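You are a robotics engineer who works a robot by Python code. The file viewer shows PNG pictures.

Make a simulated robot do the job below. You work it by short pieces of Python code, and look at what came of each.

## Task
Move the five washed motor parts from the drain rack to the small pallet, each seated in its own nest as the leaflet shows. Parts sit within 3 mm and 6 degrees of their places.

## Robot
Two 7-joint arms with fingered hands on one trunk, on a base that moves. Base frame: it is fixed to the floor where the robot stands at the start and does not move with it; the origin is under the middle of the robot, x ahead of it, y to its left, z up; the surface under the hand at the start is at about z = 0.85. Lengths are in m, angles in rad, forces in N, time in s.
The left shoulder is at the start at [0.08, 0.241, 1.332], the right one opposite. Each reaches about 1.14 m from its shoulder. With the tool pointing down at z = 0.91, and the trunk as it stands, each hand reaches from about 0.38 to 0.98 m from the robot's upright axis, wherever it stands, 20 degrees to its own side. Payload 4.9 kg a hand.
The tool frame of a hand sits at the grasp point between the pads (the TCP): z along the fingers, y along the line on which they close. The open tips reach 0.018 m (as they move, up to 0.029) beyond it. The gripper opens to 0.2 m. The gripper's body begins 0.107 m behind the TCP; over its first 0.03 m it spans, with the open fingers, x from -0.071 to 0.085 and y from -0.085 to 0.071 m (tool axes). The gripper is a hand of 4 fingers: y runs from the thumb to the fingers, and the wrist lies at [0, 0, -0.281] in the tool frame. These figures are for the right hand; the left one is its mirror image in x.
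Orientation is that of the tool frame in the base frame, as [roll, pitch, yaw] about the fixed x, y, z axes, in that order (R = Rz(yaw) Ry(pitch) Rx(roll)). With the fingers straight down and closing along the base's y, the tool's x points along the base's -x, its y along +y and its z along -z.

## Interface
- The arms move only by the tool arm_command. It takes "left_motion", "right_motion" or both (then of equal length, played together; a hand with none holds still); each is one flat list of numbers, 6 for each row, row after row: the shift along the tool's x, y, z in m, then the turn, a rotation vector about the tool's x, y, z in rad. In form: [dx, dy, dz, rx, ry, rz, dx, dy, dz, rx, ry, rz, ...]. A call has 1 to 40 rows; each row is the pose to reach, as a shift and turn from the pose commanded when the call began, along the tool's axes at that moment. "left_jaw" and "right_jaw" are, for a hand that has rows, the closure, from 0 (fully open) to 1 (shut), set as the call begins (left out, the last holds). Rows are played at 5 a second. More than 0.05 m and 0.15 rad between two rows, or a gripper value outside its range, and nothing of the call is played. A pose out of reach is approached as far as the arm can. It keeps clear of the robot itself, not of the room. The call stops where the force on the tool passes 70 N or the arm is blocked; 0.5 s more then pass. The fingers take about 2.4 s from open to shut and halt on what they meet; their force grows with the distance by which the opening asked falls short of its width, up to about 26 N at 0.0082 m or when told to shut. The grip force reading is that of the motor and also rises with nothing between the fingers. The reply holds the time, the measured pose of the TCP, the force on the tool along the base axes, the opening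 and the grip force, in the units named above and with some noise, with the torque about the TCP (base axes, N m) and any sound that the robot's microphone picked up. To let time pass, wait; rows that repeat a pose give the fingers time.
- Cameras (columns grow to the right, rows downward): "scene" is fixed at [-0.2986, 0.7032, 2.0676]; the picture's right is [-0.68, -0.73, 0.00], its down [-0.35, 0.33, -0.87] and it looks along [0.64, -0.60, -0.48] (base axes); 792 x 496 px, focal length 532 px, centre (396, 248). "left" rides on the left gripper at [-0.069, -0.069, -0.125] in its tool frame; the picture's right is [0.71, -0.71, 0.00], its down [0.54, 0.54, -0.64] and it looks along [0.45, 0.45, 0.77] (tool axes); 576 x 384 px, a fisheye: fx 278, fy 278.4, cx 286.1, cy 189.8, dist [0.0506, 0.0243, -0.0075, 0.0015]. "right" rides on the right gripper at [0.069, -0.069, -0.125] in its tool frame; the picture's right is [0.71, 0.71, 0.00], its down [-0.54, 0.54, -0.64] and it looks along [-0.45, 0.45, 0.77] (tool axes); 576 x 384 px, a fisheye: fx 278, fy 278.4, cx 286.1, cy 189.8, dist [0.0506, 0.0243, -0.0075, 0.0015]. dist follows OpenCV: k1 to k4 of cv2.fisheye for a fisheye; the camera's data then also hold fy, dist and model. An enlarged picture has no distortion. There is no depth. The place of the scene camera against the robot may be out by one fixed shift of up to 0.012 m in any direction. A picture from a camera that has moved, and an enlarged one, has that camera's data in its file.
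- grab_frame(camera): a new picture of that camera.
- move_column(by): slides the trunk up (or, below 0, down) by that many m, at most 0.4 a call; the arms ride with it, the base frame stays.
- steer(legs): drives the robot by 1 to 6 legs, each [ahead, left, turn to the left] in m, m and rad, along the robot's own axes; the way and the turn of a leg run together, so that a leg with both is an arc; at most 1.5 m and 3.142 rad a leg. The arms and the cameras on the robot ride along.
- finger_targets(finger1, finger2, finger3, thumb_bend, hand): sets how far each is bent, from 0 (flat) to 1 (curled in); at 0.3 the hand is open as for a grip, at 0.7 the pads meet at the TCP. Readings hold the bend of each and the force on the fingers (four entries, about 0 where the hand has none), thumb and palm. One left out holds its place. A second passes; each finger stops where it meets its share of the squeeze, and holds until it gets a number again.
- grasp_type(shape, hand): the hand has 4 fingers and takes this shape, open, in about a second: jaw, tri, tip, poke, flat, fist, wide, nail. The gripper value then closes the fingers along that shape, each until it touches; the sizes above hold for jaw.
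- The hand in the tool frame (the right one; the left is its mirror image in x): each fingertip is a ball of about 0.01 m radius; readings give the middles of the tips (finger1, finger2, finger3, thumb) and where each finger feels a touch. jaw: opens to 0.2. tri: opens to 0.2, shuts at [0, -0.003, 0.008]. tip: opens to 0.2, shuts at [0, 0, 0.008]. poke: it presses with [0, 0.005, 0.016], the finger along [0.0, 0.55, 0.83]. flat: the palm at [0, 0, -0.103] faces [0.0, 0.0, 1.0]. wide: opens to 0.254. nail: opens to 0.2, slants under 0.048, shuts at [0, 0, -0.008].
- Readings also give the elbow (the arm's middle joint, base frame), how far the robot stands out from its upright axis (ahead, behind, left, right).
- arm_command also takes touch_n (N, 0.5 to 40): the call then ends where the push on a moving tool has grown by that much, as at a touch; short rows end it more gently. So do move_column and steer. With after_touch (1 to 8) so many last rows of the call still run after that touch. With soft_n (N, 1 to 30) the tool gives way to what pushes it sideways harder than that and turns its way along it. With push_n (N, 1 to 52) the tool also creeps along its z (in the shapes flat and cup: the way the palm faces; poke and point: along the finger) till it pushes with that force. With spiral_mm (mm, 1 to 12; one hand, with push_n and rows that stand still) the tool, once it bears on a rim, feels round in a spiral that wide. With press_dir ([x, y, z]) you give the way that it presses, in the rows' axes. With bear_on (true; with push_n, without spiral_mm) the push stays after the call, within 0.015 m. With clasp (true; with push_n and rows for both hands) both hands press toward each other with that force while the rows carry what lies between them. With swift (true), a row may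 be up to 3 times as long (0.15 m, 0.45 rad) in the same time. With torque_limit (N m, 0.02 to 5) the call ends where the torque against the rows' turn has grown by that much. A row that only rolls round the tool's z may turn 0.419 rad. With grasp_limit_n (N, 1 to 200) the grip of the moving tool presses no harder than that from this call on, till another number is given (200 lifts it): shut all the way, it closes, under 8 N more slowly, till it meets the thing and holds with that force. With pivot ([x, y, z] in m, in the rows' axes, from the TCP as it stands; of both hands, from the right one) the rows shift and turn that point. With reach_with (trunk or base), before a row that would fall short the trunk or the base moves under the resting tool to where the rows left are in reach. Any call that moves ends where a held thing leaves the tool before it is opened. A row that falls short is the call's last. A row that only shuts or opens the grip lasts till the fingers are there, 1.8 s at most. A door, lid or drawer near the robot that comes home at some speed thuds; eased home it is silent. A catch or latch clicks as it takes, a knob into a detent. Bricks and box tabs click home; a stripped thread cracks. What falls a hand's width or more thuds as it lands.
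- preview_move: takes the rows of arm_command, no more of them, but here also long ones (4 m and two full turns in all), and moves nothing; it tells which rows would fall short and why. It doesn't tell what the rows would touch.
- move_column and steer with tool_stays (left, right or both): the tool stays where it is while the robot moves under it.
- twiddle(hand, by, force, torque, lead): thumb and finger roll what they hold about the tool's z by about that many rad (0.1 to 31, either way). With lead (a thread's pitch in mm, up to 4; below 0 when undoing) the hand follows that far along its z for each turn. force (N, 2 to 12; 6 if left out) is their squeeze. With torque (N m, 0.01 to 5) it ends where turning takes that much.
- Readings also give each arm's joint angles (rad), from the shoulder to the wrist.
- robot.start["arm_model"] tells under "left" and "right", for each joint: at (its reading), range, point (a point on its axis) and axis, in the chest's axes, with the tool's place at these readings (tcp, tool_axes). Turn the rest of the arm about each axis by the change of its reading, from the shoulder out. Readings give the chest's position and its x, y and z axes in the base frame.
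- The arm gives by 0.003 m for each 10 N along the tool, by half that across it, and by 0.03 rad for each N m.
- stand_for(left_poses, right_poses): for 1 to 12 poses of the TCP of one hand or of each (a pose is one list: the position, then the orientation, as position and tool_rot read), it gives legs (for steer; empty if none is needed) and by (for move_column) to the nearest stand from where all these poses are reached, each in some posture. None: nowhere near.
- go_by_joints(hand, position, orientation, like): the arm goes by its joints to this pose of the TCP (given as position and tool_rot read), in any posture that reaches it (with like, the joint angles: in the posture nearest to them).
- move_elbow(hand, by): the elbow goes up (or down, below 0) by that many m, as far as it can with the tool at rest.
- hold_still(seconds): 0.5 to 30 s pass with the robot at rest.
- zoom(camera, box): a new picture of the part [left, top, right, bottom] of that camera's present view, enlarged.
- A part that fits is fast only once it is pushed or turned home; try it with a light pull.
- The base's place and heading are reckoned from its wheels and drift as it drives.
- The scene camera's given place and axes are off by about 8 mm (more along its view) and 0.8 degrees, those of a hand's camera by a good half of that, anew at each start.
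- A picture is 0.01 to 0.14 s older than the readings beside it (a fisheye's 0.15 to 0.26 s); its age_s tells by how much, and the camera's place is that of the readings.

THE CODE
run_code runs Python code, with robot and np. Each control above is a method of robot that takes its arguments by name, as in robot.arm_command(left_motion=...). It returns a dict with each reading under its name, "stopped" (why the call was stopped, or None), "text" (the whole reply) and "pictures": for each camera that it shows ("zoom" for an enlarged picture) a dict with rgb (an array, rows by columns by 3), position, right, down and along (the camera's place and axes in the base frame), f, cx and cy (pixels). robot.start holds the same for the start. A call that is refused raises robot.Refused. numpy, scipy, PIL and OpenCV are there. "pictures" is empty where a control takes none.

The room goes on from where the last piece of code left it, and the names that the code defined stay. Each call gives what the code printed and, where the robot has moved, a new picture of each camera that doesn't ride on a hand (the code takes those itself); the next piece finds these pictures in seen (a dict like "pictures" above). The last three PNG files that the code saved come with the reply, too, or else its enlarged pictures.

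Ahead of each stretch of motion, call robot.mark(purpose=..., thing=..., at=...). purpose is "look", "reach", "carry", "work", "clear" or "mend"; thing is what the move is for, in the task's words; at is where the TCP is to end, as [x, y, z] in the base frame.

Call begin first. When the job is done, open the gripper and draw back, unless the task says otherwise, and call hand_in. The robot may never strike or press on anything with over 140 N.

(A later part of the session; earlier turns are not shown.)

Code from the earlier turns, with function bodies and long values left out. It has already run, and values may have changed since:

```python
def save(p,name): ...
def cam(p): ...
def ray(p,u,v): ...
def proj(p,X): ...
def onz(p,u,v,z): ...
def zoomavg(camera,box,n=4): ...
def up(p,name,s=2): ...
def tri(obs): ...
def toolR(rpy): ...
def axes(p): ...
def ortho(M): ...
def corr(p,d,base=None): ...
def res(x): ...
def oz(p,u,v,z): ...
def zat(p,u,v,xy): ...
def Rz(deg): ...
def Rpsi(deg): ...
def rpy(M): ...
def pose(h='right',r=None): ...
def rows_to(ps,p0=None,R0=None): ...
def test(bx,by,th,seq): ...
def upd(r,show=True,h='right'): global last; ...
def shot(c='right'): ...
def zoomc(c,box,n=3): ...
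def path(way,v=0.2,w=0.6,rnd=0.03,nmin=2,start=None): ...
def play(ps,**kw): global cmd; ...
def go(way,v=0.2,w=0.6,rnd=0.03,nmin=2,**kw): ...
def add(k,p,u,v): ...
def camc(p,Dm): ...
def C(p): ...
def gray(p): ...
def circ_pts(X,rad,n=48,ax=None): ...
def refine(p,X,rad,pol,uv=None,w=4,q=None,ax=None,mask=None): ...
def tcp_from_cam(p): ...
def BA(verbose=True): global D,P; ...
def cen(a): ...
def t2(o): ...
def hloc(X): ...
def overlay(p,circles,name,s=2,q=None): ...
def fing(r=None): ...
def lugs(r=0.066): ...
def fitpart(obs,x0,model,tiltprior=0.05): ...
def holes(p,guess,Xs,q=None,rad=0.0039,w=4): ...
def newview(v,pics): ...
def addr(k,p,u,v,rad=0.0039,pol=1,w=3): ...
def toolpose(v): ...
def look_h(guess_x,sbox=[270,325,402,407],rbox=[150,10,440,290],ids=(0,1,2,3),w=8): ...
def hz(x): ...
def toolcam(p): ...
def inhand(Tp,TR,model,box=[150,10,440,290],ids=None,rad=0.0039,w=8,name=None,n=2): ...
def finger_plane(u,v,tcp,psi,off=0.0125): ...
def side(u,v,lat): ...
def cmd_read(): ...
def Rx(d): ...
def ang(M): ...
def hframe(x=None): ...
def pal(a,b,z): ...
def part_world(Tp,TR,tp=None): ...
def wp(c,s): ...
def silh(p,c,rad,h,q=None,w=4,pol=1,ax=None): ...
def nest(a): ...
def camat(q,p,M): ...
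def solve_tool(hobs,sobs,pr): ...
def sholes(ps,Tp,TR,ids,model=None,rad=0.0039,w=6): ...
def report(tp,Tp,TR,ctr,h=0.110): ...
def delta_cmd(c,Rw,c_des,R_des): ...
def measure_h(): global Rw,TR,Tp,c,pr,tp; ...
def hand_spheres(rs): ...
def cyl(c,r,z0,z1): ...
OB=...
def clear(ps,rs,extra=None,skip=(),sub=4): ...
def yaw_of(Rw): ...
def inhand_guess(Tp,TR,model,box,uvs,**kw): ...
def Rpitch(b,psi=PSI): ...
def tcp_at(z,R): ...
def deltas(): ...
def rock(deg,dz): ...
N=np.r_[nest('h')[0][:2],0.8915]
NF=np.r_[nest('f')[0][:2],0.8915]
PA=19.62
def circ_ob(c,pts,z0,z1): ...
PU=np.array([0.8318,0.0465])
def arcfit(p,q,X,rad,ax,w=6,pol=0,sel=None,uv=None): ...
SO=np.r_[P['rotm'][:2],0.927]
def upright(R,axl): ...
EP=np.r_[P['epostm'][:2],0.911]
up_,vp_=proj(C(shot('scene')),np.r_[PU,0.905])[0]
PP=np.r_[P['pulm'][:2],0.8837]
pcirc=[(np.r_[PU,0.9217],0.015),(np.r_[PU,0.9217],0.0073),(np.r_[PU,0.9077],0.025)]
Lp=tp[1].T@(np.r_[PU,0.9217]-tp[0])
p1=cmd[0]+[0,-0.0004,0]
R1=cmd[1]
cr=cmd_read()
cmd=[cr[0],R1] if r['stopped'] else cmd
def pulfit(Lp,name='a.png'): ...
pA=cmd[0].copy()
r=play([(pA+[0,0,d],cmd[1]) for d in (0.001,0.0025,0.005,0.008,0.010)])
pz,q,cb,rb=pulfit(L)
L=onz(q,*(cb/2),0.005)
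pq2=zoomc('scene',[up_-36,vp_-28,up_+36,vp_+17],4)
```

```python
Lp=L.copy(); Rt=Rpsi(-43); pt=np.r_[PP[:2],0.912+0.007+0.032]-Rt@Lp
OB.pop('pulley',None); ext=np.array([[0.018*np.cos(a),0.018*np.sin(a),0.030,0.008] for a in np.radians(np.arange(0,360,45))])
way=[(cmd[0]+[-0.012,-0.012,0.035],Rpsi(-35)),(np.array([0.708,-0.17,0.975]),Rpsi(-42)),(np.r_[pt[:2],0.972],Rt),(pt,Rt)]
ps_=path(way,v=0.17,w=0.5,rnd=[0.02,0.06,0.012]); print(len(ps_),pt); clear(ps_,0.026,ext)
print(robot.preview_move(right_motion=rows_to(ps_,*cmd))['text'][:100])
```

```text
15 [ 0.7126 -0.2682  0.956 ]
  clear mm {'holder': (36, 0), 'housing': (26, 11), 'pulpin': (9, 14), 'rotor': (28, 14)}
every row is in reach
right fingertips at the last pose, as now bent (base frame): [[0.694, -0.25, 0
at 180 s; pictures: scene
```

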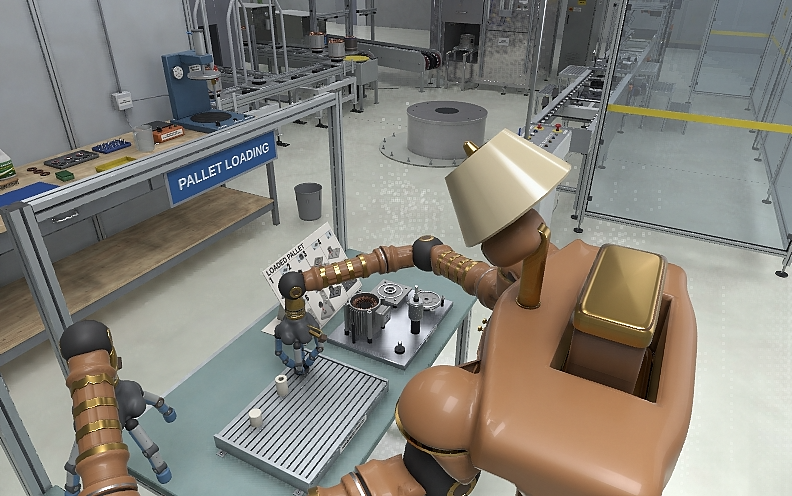

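```python
upn,vpn=proj(C(shot('scene')),PP+[0,0,0.025])[0]
pq0=zoomc('scene',[upn-36,vpn-28,upn+36,vpn+17],4); overlay(pq0,[(PP,0.0177),(np.r_[PP[:2],0.8717],0.0177),(np.r_[PP[:2],0.912],0.0048),(np.r_[PP[:2],0.909],0.0066)],'b.png')
r=play(ps_); fing()
pz,q,cb,rb=pulfit(Lp); L=onz(q,*(cb/2),0.005); print(L*1000,rb)
pzz=zoomc('right',[215,65,355,245],3)
overlay(pzz,[(PP,0.0177),(np.r_[PP[:2],0.8717],0.0177)],'a.png')
c=pose()[0]+pose()[1]@L
pq=zoomc('scene',[upn-36,vpn-28,upn+36,vpn+17],4); overlay(pq,[(c-[0,0,0.032],0.025),(c-[0,0,0.014],0.025)],'c.png')
```

```text
t 184.1 stop None pos [ 0.7138 -0.2675  0.9551] tilt/psi [  0.15   0.17 -42.83] F [0.2, 0.9, -2.3] M [-0.01, -0.03, 0.0] w 0.0266 g 26.2
  meas-cmd mm [ 1.2  0.7 -0.9] deg [0.23 0.02 0.17] joints [1.443, 1.443, -1.712, 2.11, 1.388, -1.51, 0.185] chest z 1.3311
bend [0.63, 0.64, 0.63, 0.65] ff [23.3, 23.5, 25.1, 0.1, 23.6, 0.0] tips [[0.0258, -0.0002, 0.0086], [-0.0004, 0.0248, 0.0093], [-0.0244, -0.0001, 0.0096], [0.0002, -0.0233, 0.0079]] [('right_touch', [[0.0244, -0.0005, 0.0201], [-0.0003, 0.0234, 0.0195], [-0.0244, -0.0006, 0.0195], [-0.0004, -0.0244, 0.0181]])]
[ 0.3587 -0.1323  5.    ] 0.007342305185456973
at 184 s; pictures: scene, b.png, a.png, c.png
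```

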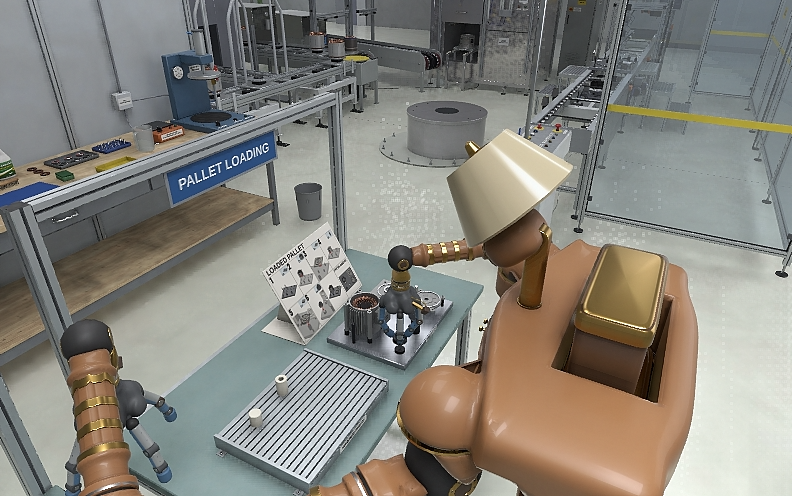

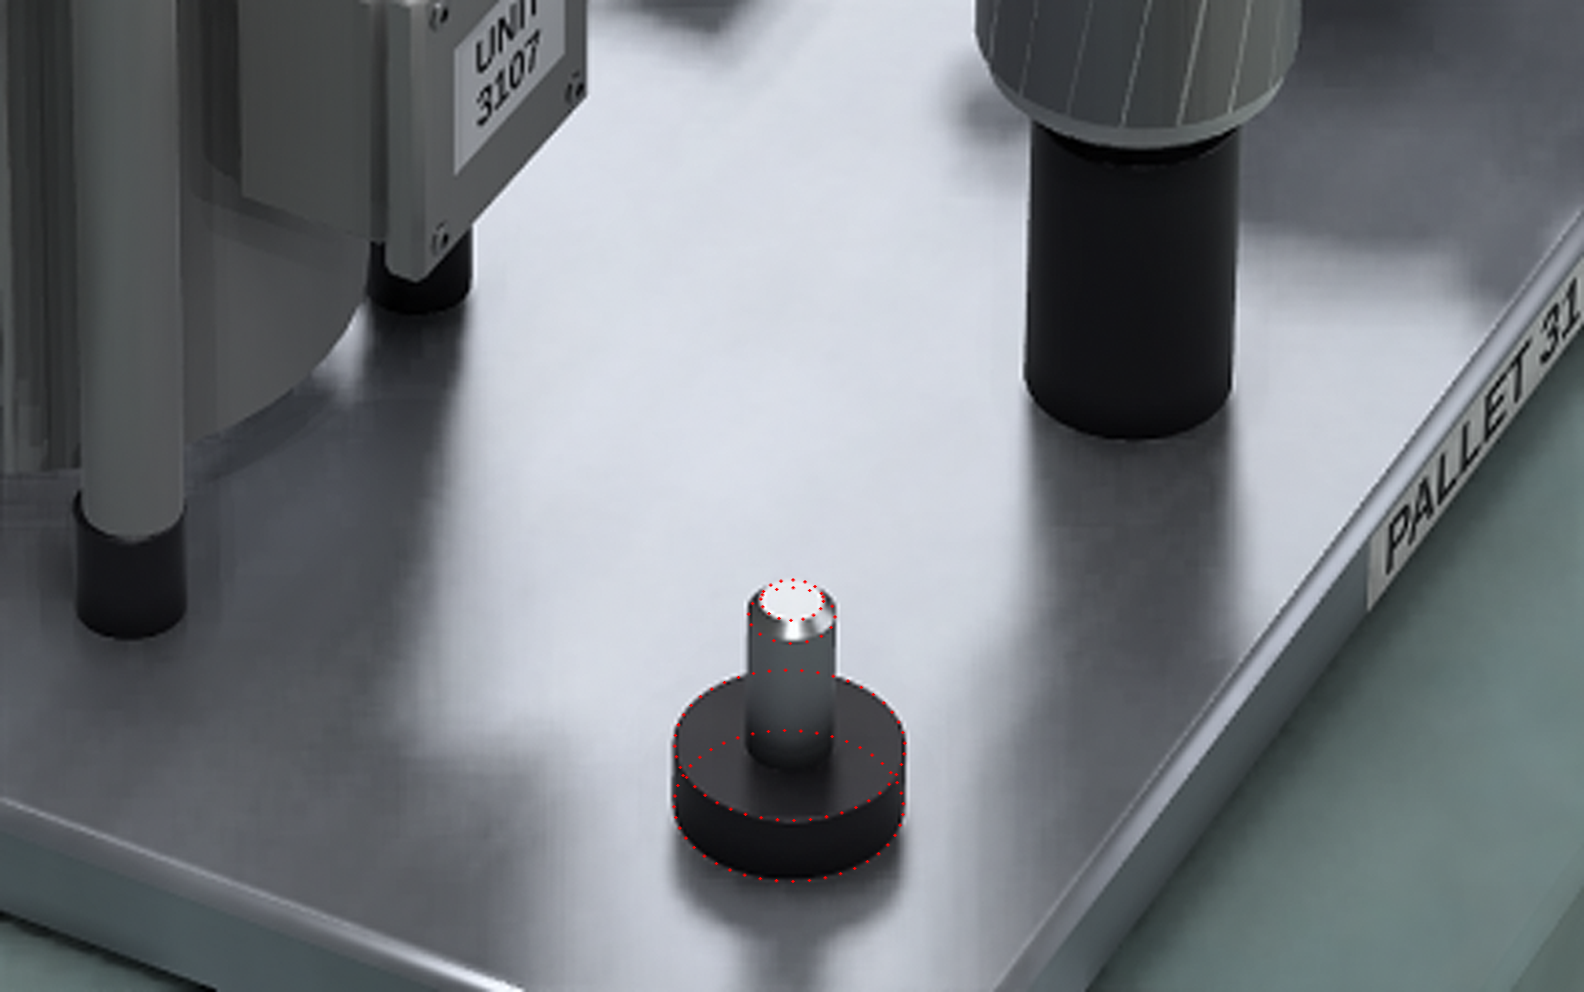

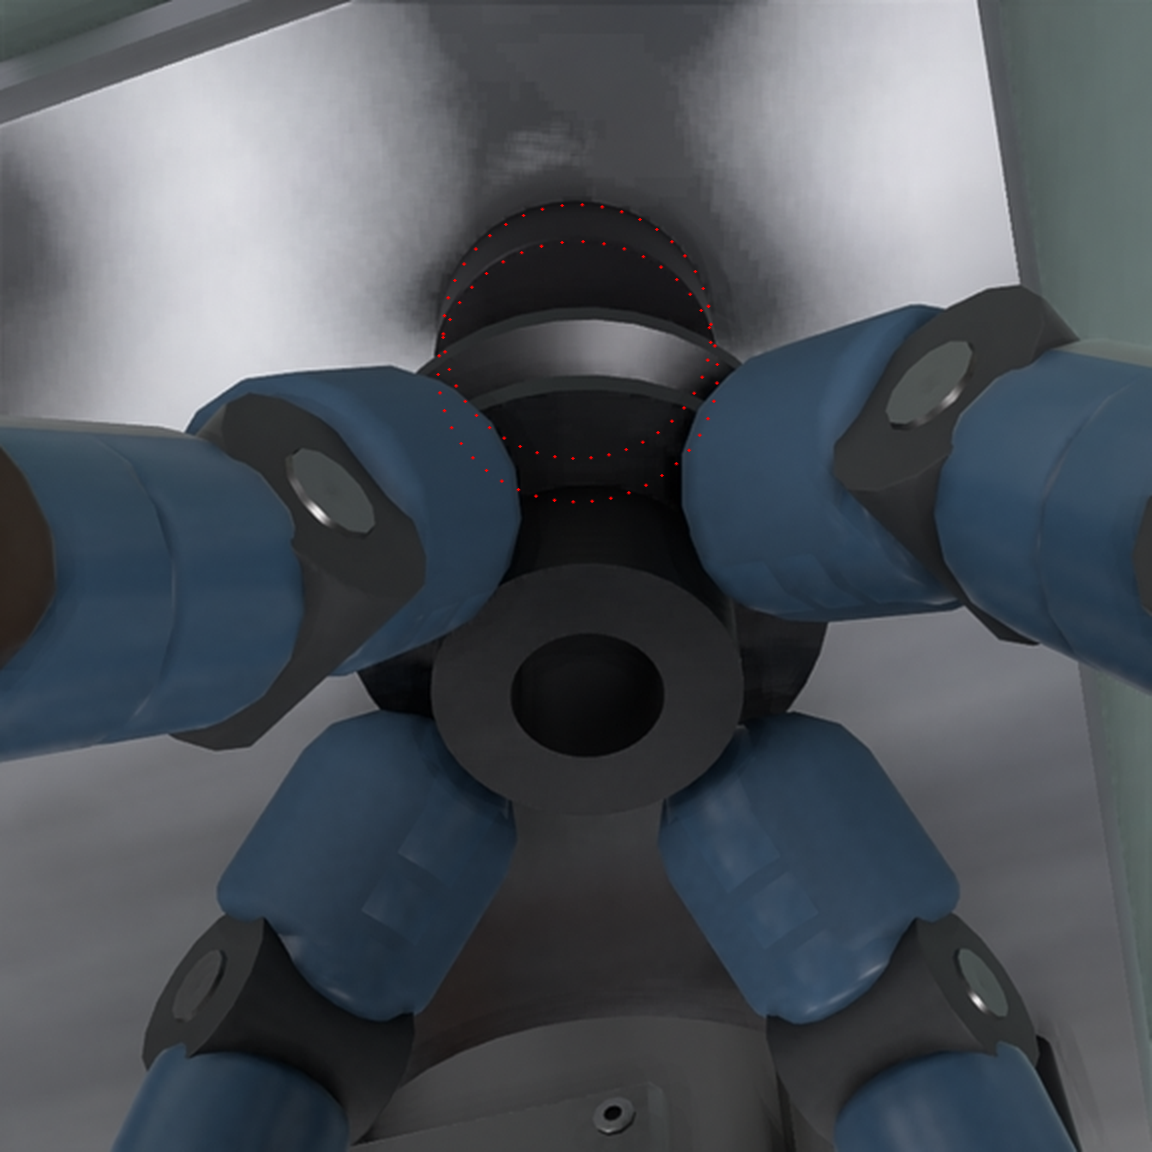

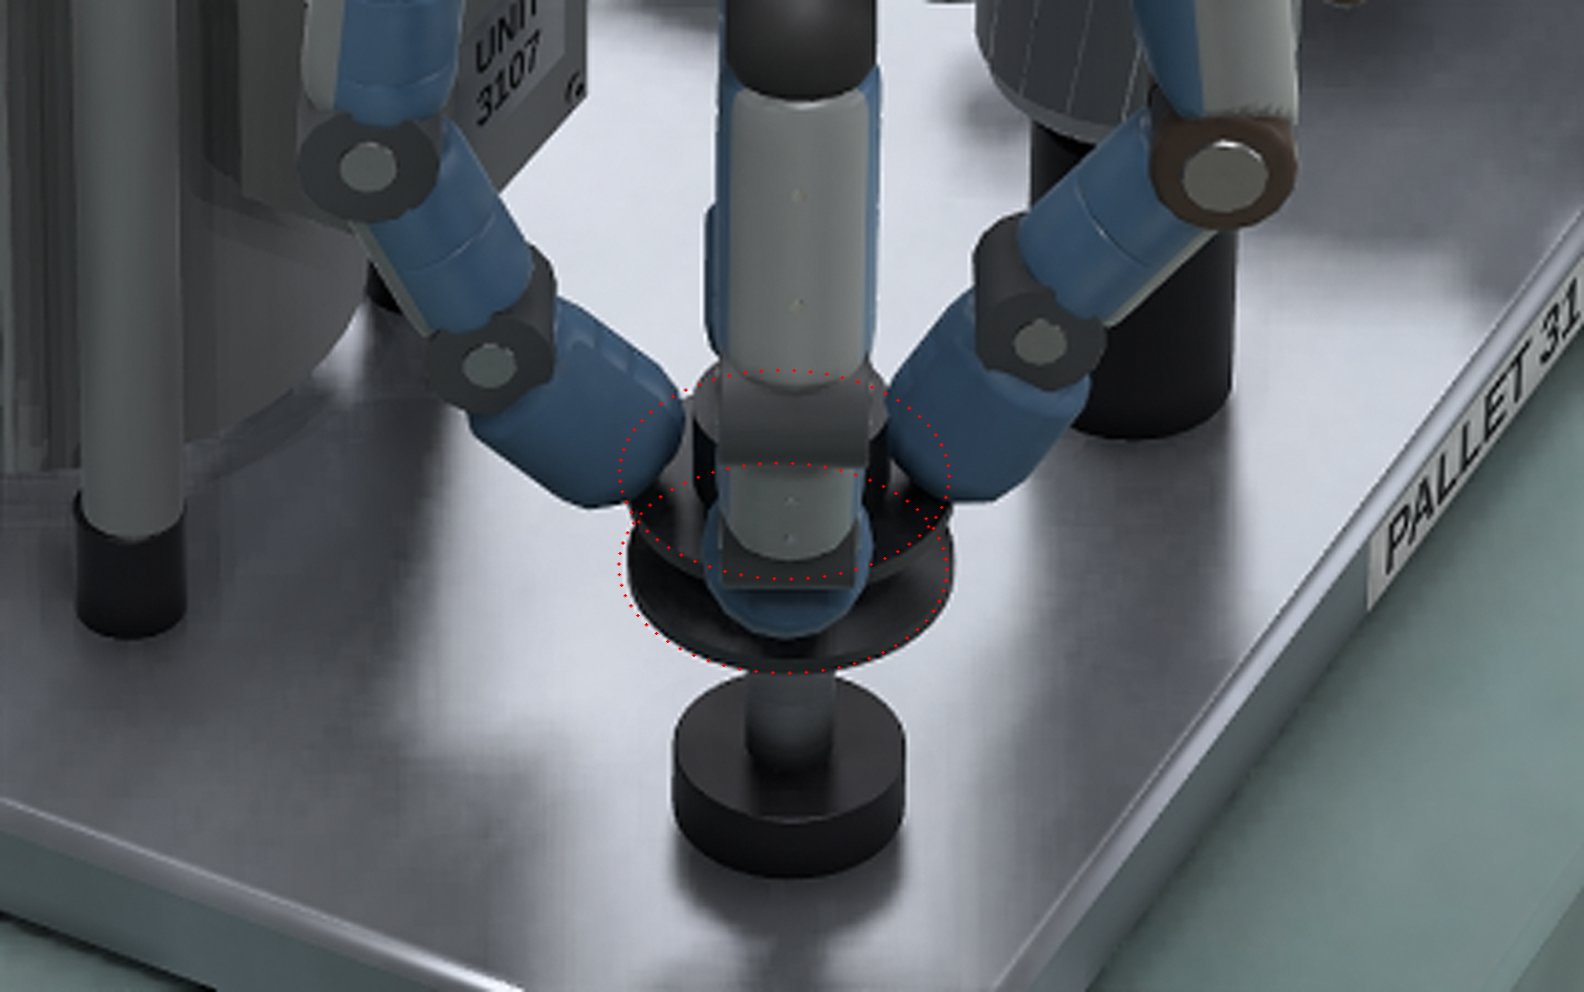

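```python
Xb=np.r_[PP[:2],0.8717]
ub,e=arcfit(pzz,C(pzz),Xb,0.0177,None,w=4,pol=1,sel=lambda n:n[:,1]<-0.2); print(ub-proj(C(pzz),Xb)[0]*2,e)
qt=toolcam(pzz); Lb=L+[0,0,0.032]
ulow,e=arcfit(pzz,qt,Lb,0.025,np.eye(3),w=3,sel=lambda n:n[:,1]<-0.75); print(ulow-proj(qt,Lb)[0]*2,e)
usb,e=arcfit(pq,C(pq),c-[0,0,0.032],0.0249,None,w=5,pol=1,sel=lambda n:n[:,1]>0.05); print(usb-proj(C(pq),c-[0,0,0.032])[0]*2,e)
tp=solve_tool([(pzz,Xb,ub)],[(pq,Lb,usb)],pzz)
b=tp[0]+tp[1]@Lb; print('bottom - pin top mm',np.round((b-np.r_[PP[:2],0.912])*1000,2),'tilt',np.round(np.degrees(tp[1][:2,2]),2))
```

```text
[-2.2842 -4.3708] 0.28804455045868305
[-1.7735 -2.7646] 0.0071158596664407225
[7.1074 2.2225] 0.12989769731830242
  tool fit: shift mm [-0.3  0.1 -1.3] rot deg [ 0.06  0.08 -0.03] sd [0.32 0.25 0.32] [0.09 0.14 0.09] res [ 0.6  7.4 -0.8 -0.4]
bottom - pin top mm [-0.08  0.73  6.51] tilt [0.25 0.2 ]
at 184 s; pictures: none, as the robot has not moved
```

```python
p1=cmd[0]+[0.0002,-0.0008,0]; R1=cmd[1]
dzs=[0.001,0.004,0.007,0.010,0.014,0.019,0.024,0.029,0.033,0.036,0.039,0.042]
r=play([(p1-[0,0,d],R1) for d in dzs],touch_n=6); fing()
cr=cmd_read(); print(cr[0],p1); cmd=[cr[0],R1] if r['stopped'] else cmd
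pzz=zoomc('right',[215,85,355,245],3); up(pzz,'a.png',2)
pq=zoomc('scene',[upn-36,vpn-28,upn+36,vpn+17],4); overlay(pq,[(PP,0.025),(PP+[0,0,0.018],0.025)],'c.png')
```

```text
t 187.0 stop stopped in row 12 (right hand): the force on the tool changed by as much as was asked; the commanded pose now lies on the row's line, as far along as the tool got pos [ 0.7141 -0.2667  0.9219] tilt/psi [  0.15   0.17 -42.83] F [0.0, 0.1, -2.0] M [0.0, -0.01, 0.0] w 0.0266 g 25.8
STOPPED; cmd not updated
  meas-cmd mm [  1.5   1.5 -34.1] deg [0.23 0.02 0.17] joints [1.44, 1.421, -1.763, 2.091, 1.344, -1.475, 0.18] chest z 1.325
bend [0.63, 0.64, 0.63, 0.65] ff [23.5, 23.4, 24.9, 0.0, 23.8, 0.0] tips [[0.0258, -0.0002, 0.0086], [-0.0004, 0.0248, 0.0093], [-0.0244, -0.0001, 0.0096], [0.0002, -0.0233, 0.0079]] [('right_touch', [[0.0237, 0.0005, 0.0197], [0.0002, 0.023, 0.0202], [-0.0238, -0.0003, 0.02], [0.0004, -0.0235, 0.0182]])]
[ 0.7133 -0.2684  0.9211] [ 0.7128 -0.269   0.956 ]
at 187 s; pictures: scene, a.png, c.png
```

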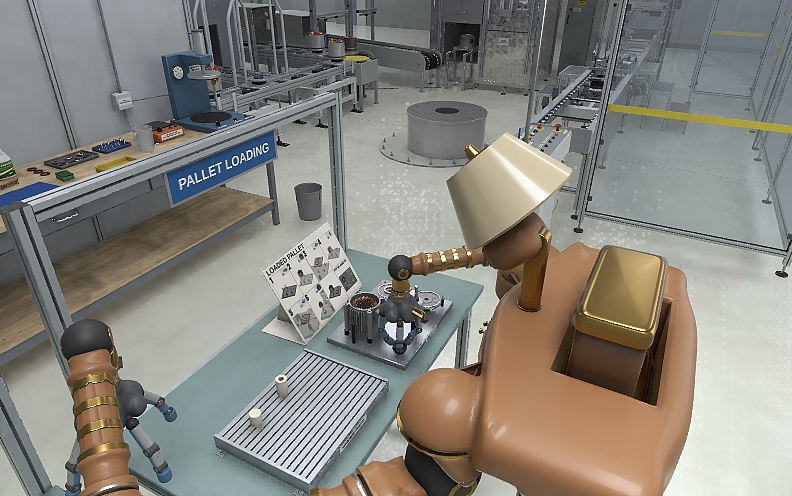

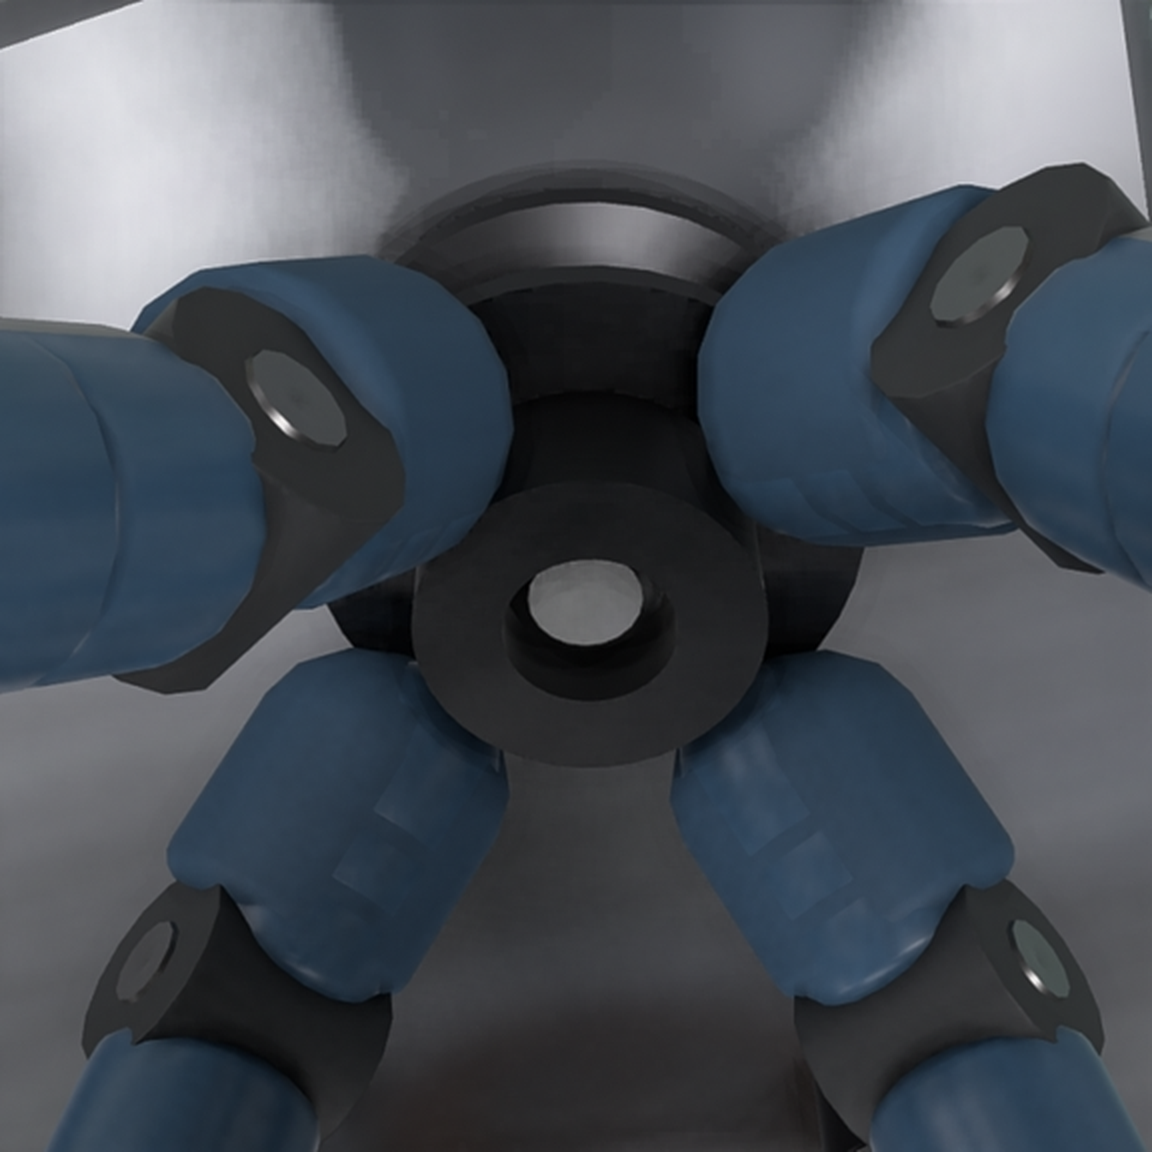

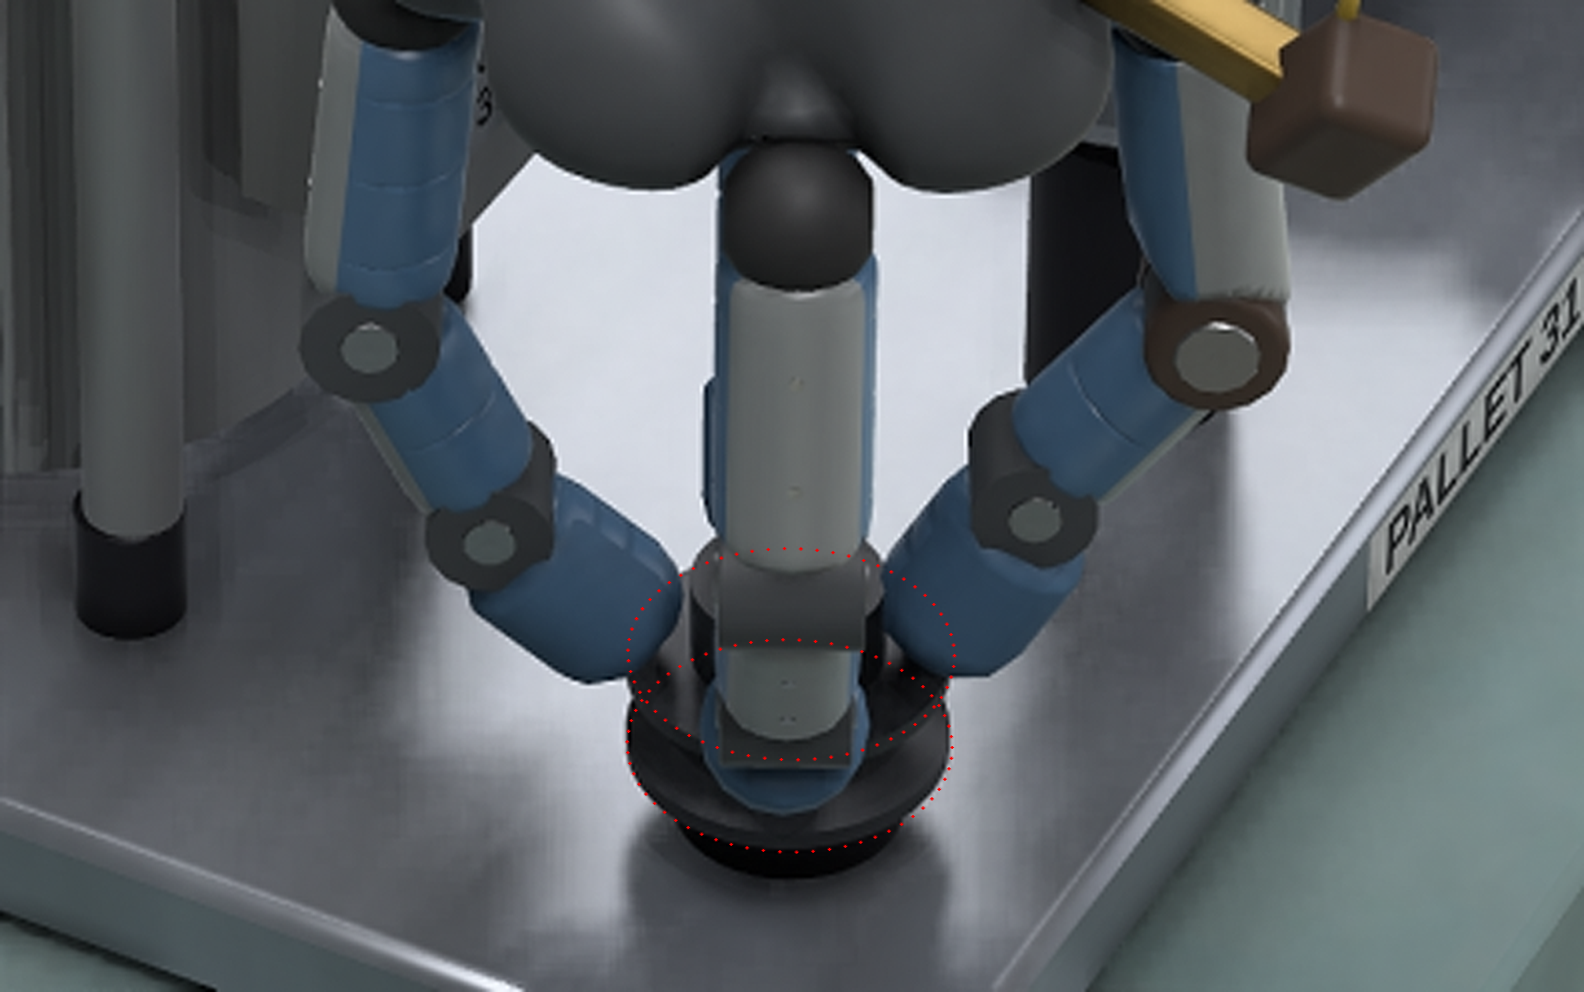

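```python
OB['pulley']=[[PP[0],PP[1],0.025,0.88,0.902],[PP[0],PP[1],0.015,0.9,0.916]]
pA=cmd[0].copy(); RA_=cmd[1]
mid=pA+[-0.05,0,0.12]; end=np.array([0.57,-0.30,1.16])
rise=path([(pA+[0,0,0.05],RA_),(mid,RA_)],v=0.2,rnd=0.025); clear([(pA,RA_)]+rise,0.04)
sv=cmd; cmd=[mid,RA_]; back=path([(end,Rpsi(-25))],v=0.2); clear(back,0.11); cmd=sv
print(robot.preview_move(right_motion=rows_to(rise+back,*cmd))['text'][:60])
robot.mark(purpose='clear',thing='pulley',at=[float(a) for a in end])
r=play([(pA,RA_)]*3+rise,right_jaw=0.70); fing()
if r['stopped'] is None and max(r['right_finger forces'])<1:
    r=play(back,right_jaw=0.0); fing()
pp=zoomc('scene',[324,268,462,372],4); up(pp,'a.png',2)
overlay(pp,[(EP+[0,0,0.0025]+Rz(-25.55)@l,0.0039) for l in lugs()]+[(NF+[0,0,0.010]+Rz(PA-45)@l,0.0039) for l in lugs()]+[(N+[0,0,0.110]+Rz(PA-45)@l,0.0039) for l in lugs()]+[(np.r_[SO[:2],1.005],0.023),(np.r_[SO[:2],1.0647],0.005),(PP+[0,0,0.032],0.015),(PP,0.025)],'b.png')
pr=shot('right'); up(pr,'c.png',2)
```

```text
clear mm {'housing': (25, 0), 'pulpin': (19, 0), 'rotor': (23, 3), 'pulley': (7, 0)}
  clear mm {'rotor': (19, 0)}
every row is in reach
right fingertips at the last pose, as 
t 189.9 stop None pos [ 0.6623 -0.2698  1.0413] tilt/psi [  0.21   0.06 -42.83] F [0.1, 0.0, -0.3] M [0.0, 0.0, 0.01] w 0.0609 g 0.1
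  meas-cmd mm [-1.  -1.4  0.2] deg [ 0.19 -0.1   0.17] joints [1.518, 1.539, -1.56, 2.276, 1.55, -1.593, 0.262] chest z 1.3268
bend [0.58, 0.58, 0.58, 0.58] ff [0.0, 0.1, 0.0, 0.0, 0.1, 0.0] tips [[0.0402, -0.0008, 0.0079], [-0.0001, 0.0397, 0.0078], [-0.0396, 0.0003, 0.0082], [-0.0005, -0.0395, 0.0072]] []
t 191.8 stop None pos [ 0.5708 -0.3007  1.1599] tilt/psi [  0.03  -0.23 -25.3 ] F [-0.4, 1.0, 0.1] M [0.02, -0.03, 0.02] w 0.1988 g 0.1
  meas-cmd mm [ 0.8 -0.7 -0.1] deg [-0.07 -0.22 -0.3 ] joints [1.71, 1.648, -1.264, 2.449, 1.854, -1.702, -0.031] chest z 1.3288
bend [0.3, 0.3, 0.3, 0.29] ff [0.1, 0.0, 0.0, 0.1, 0.0, 0.1] tips [[0.1112, 0.0001, 0.0082], [0.0001, 0.1098, 0.008], [-0.1092, -0.0003, 0.0081], [-0.0001, -0.1111, 0.0081]] []
at 192 s; pictures: scene, a.png, b.png, c.png
```

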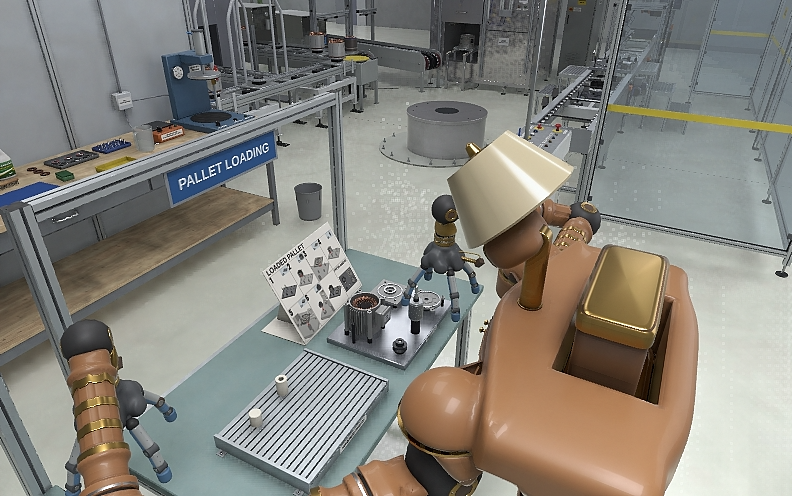

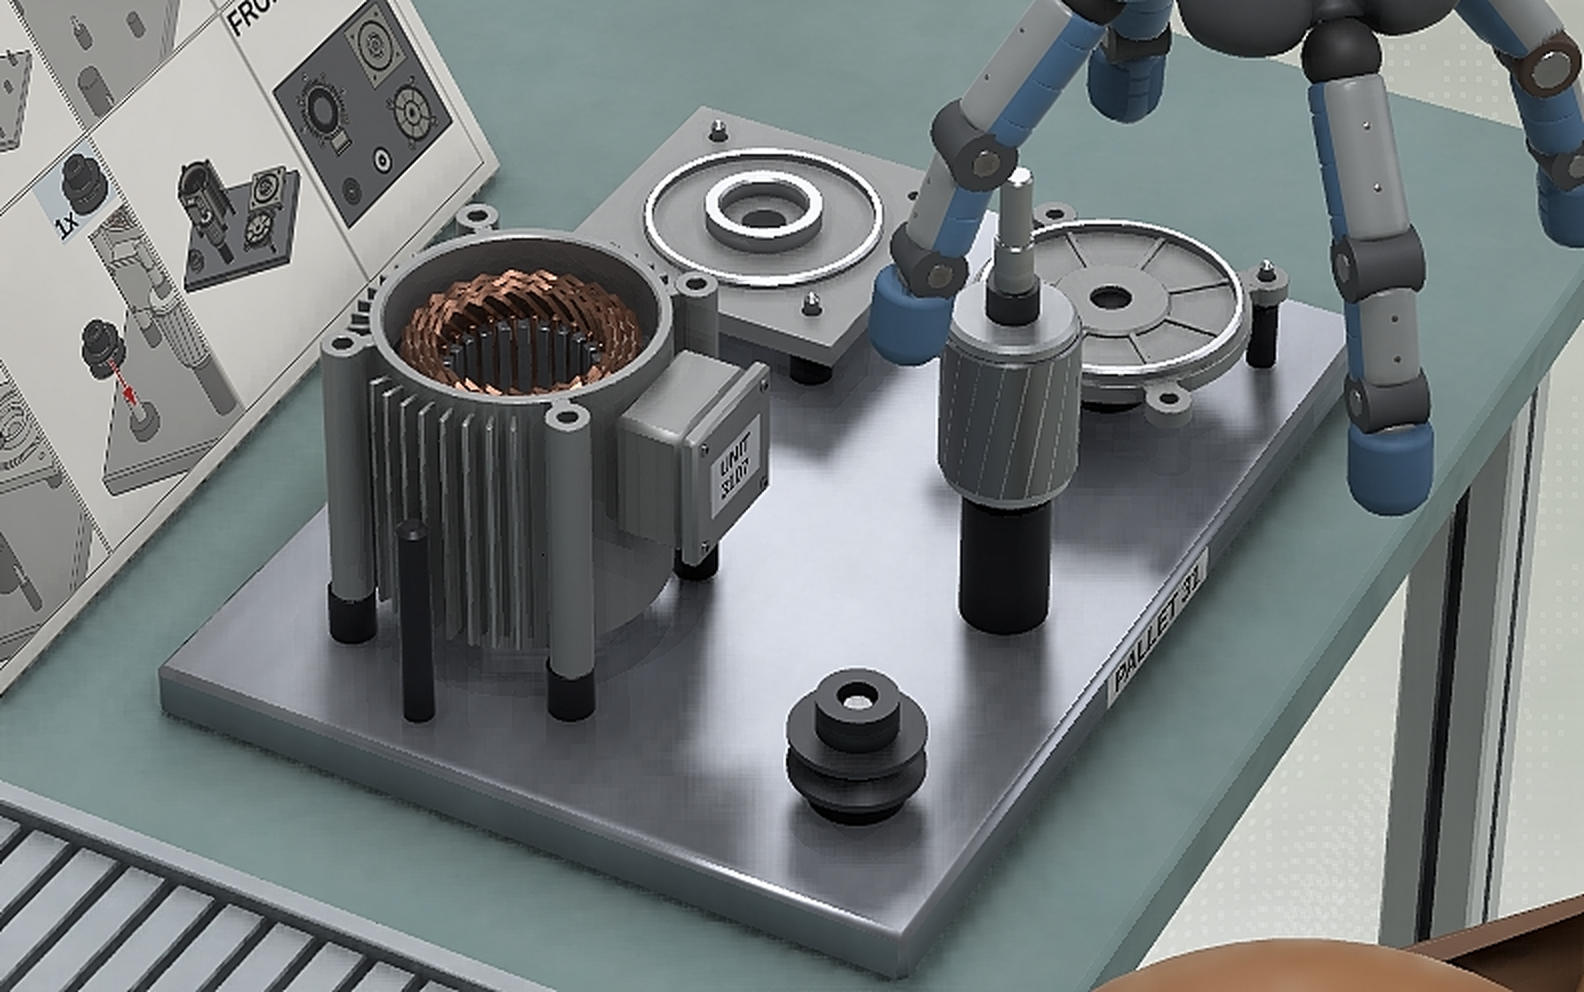

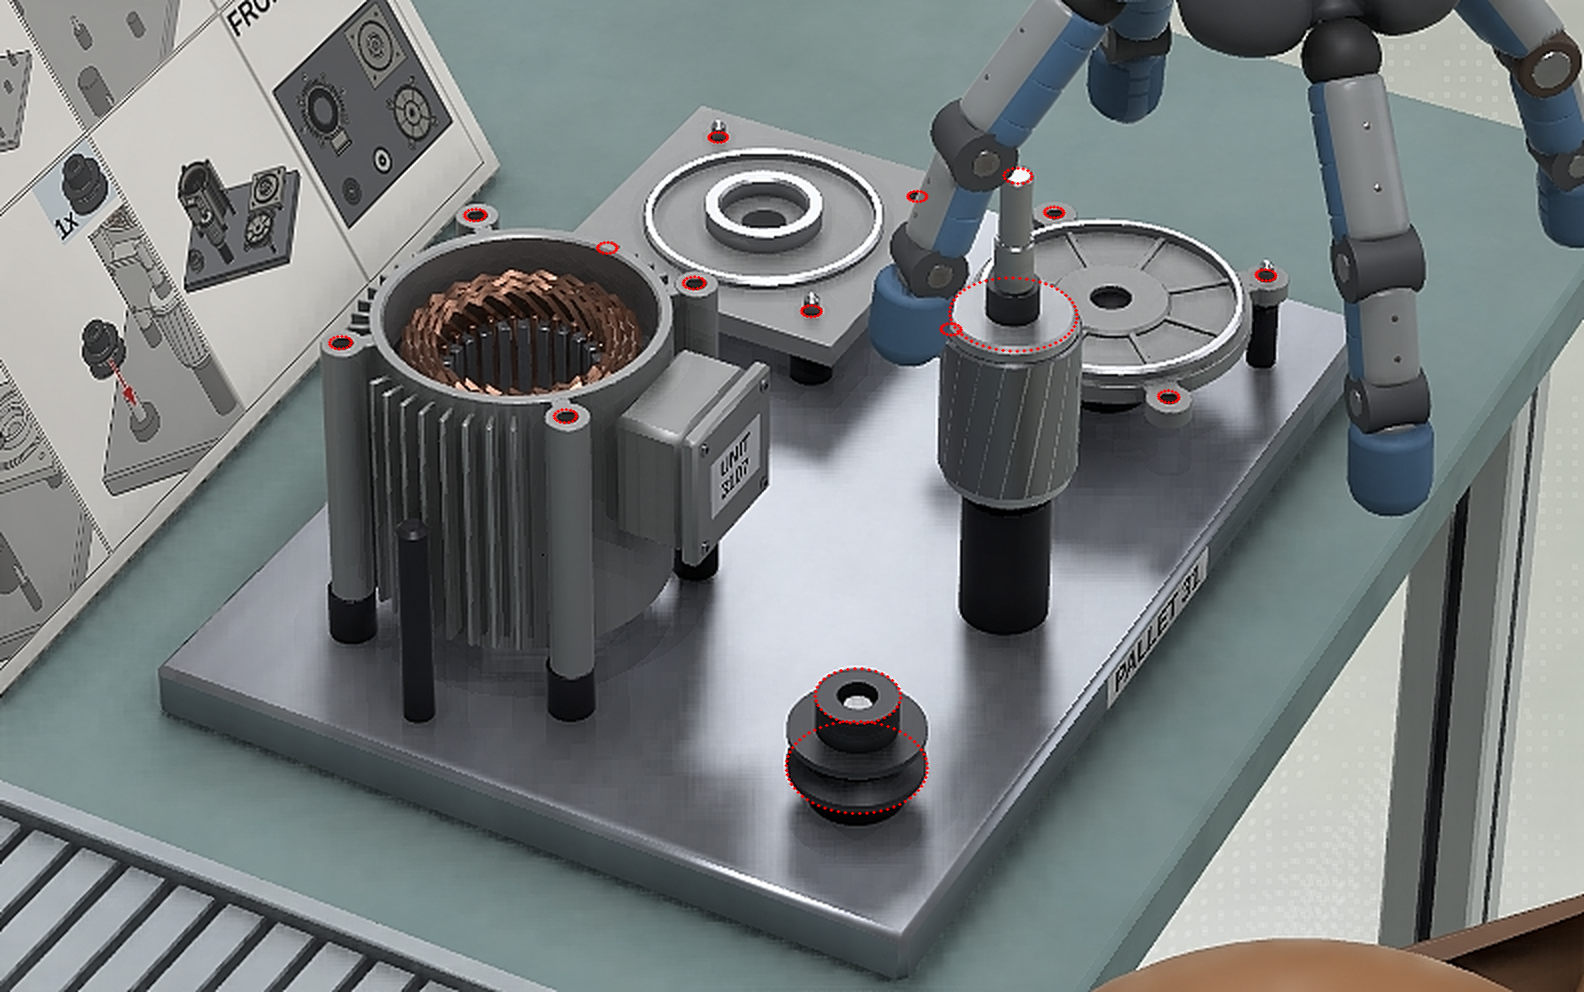

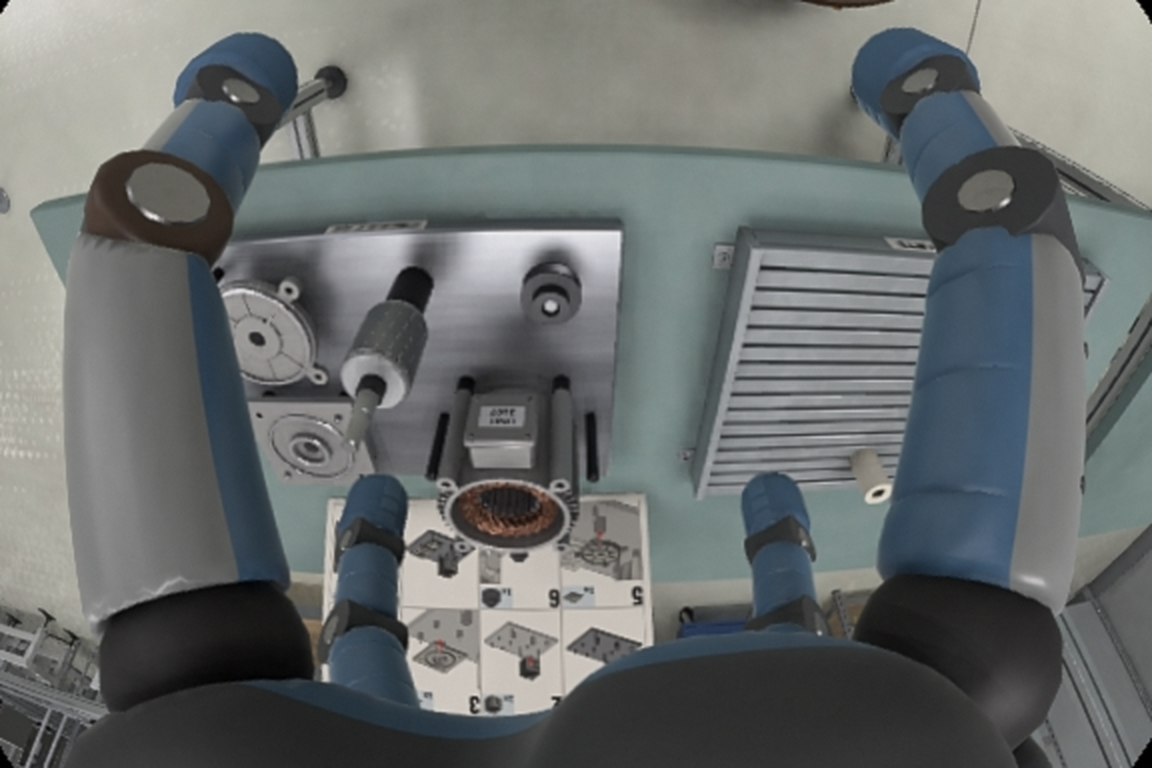

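```python
def chk(name,Xs,rad,pol):
    out=[]
    for X in Xs:
        u_,v_=proj(C(dict(seen['scene'],cam='scene')),X)[0]
        p_=zoomc('scene',[u_-32,v_-20,u_+32,v_+20],2); cc,rr,e=refine(p_,X,rad,pol,w=3)
        out.append(np.round((oz(p_,cc[0],cc[1],X[2])-X)[:2]*1000,1).tolist())
    print(name,out)
chk('housing',[N+[0,0,0.110]+Rz(PA-45)@l for l in lugs()],0.0037,1)
chk('flange',[NF+[0,0,0.018]],0.0175,1)
chk('shield',[EP+[0,0,0.0025]+Rz(-25.4)@lugs()[i] for i in (0,2)],0.0037,1)
chk('rotor',[np.r_[SO[:2],1.0647]],0.005,-1)
chk('pulley',[PP+[0,0,0.032]],0.015,0)
up(zoomc('scene',[326,262,372,298],4),'a.png',2)
```

```text
housing [[-1.2, -0.1], [-1.1, -0.1], [-1.1, -0.1], [-1.1, -0.0]]
flange [[-0.0, -0.1]]
shield [[-1.4, 0.8], [-1.1, 1.1]]
rotor [[0.8, -0.3]]
pulley [[0.1, 0.0]]
at 192 s; pictures: a.png
```

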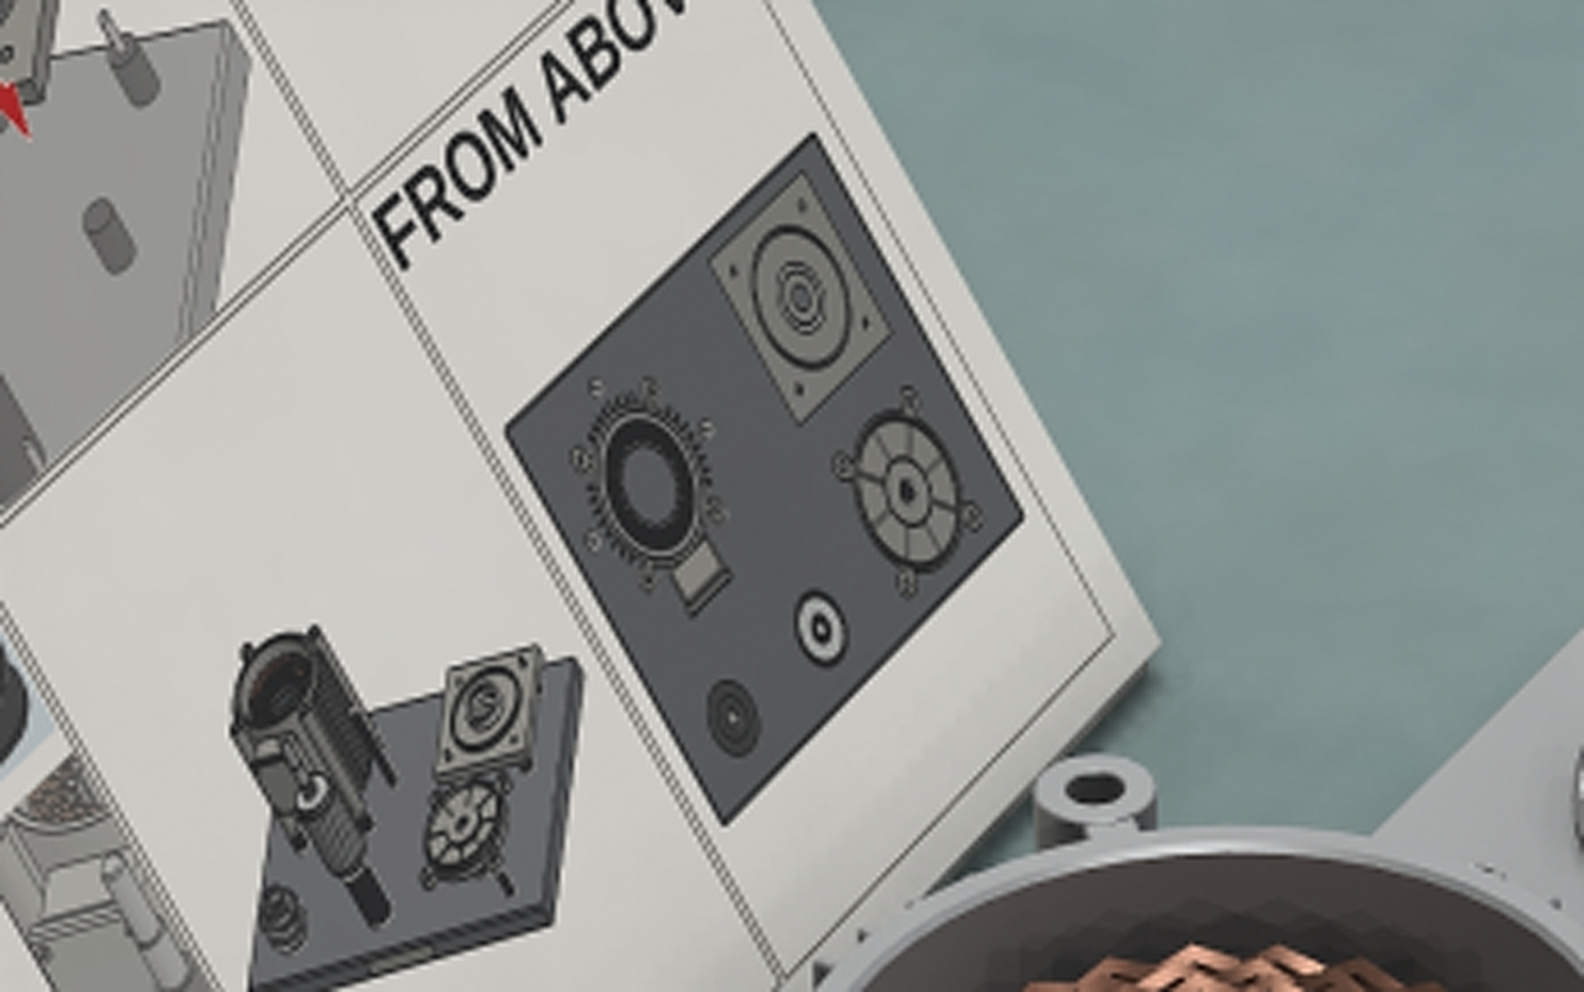

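Request:
hand_in()

```text
Handed in.
```

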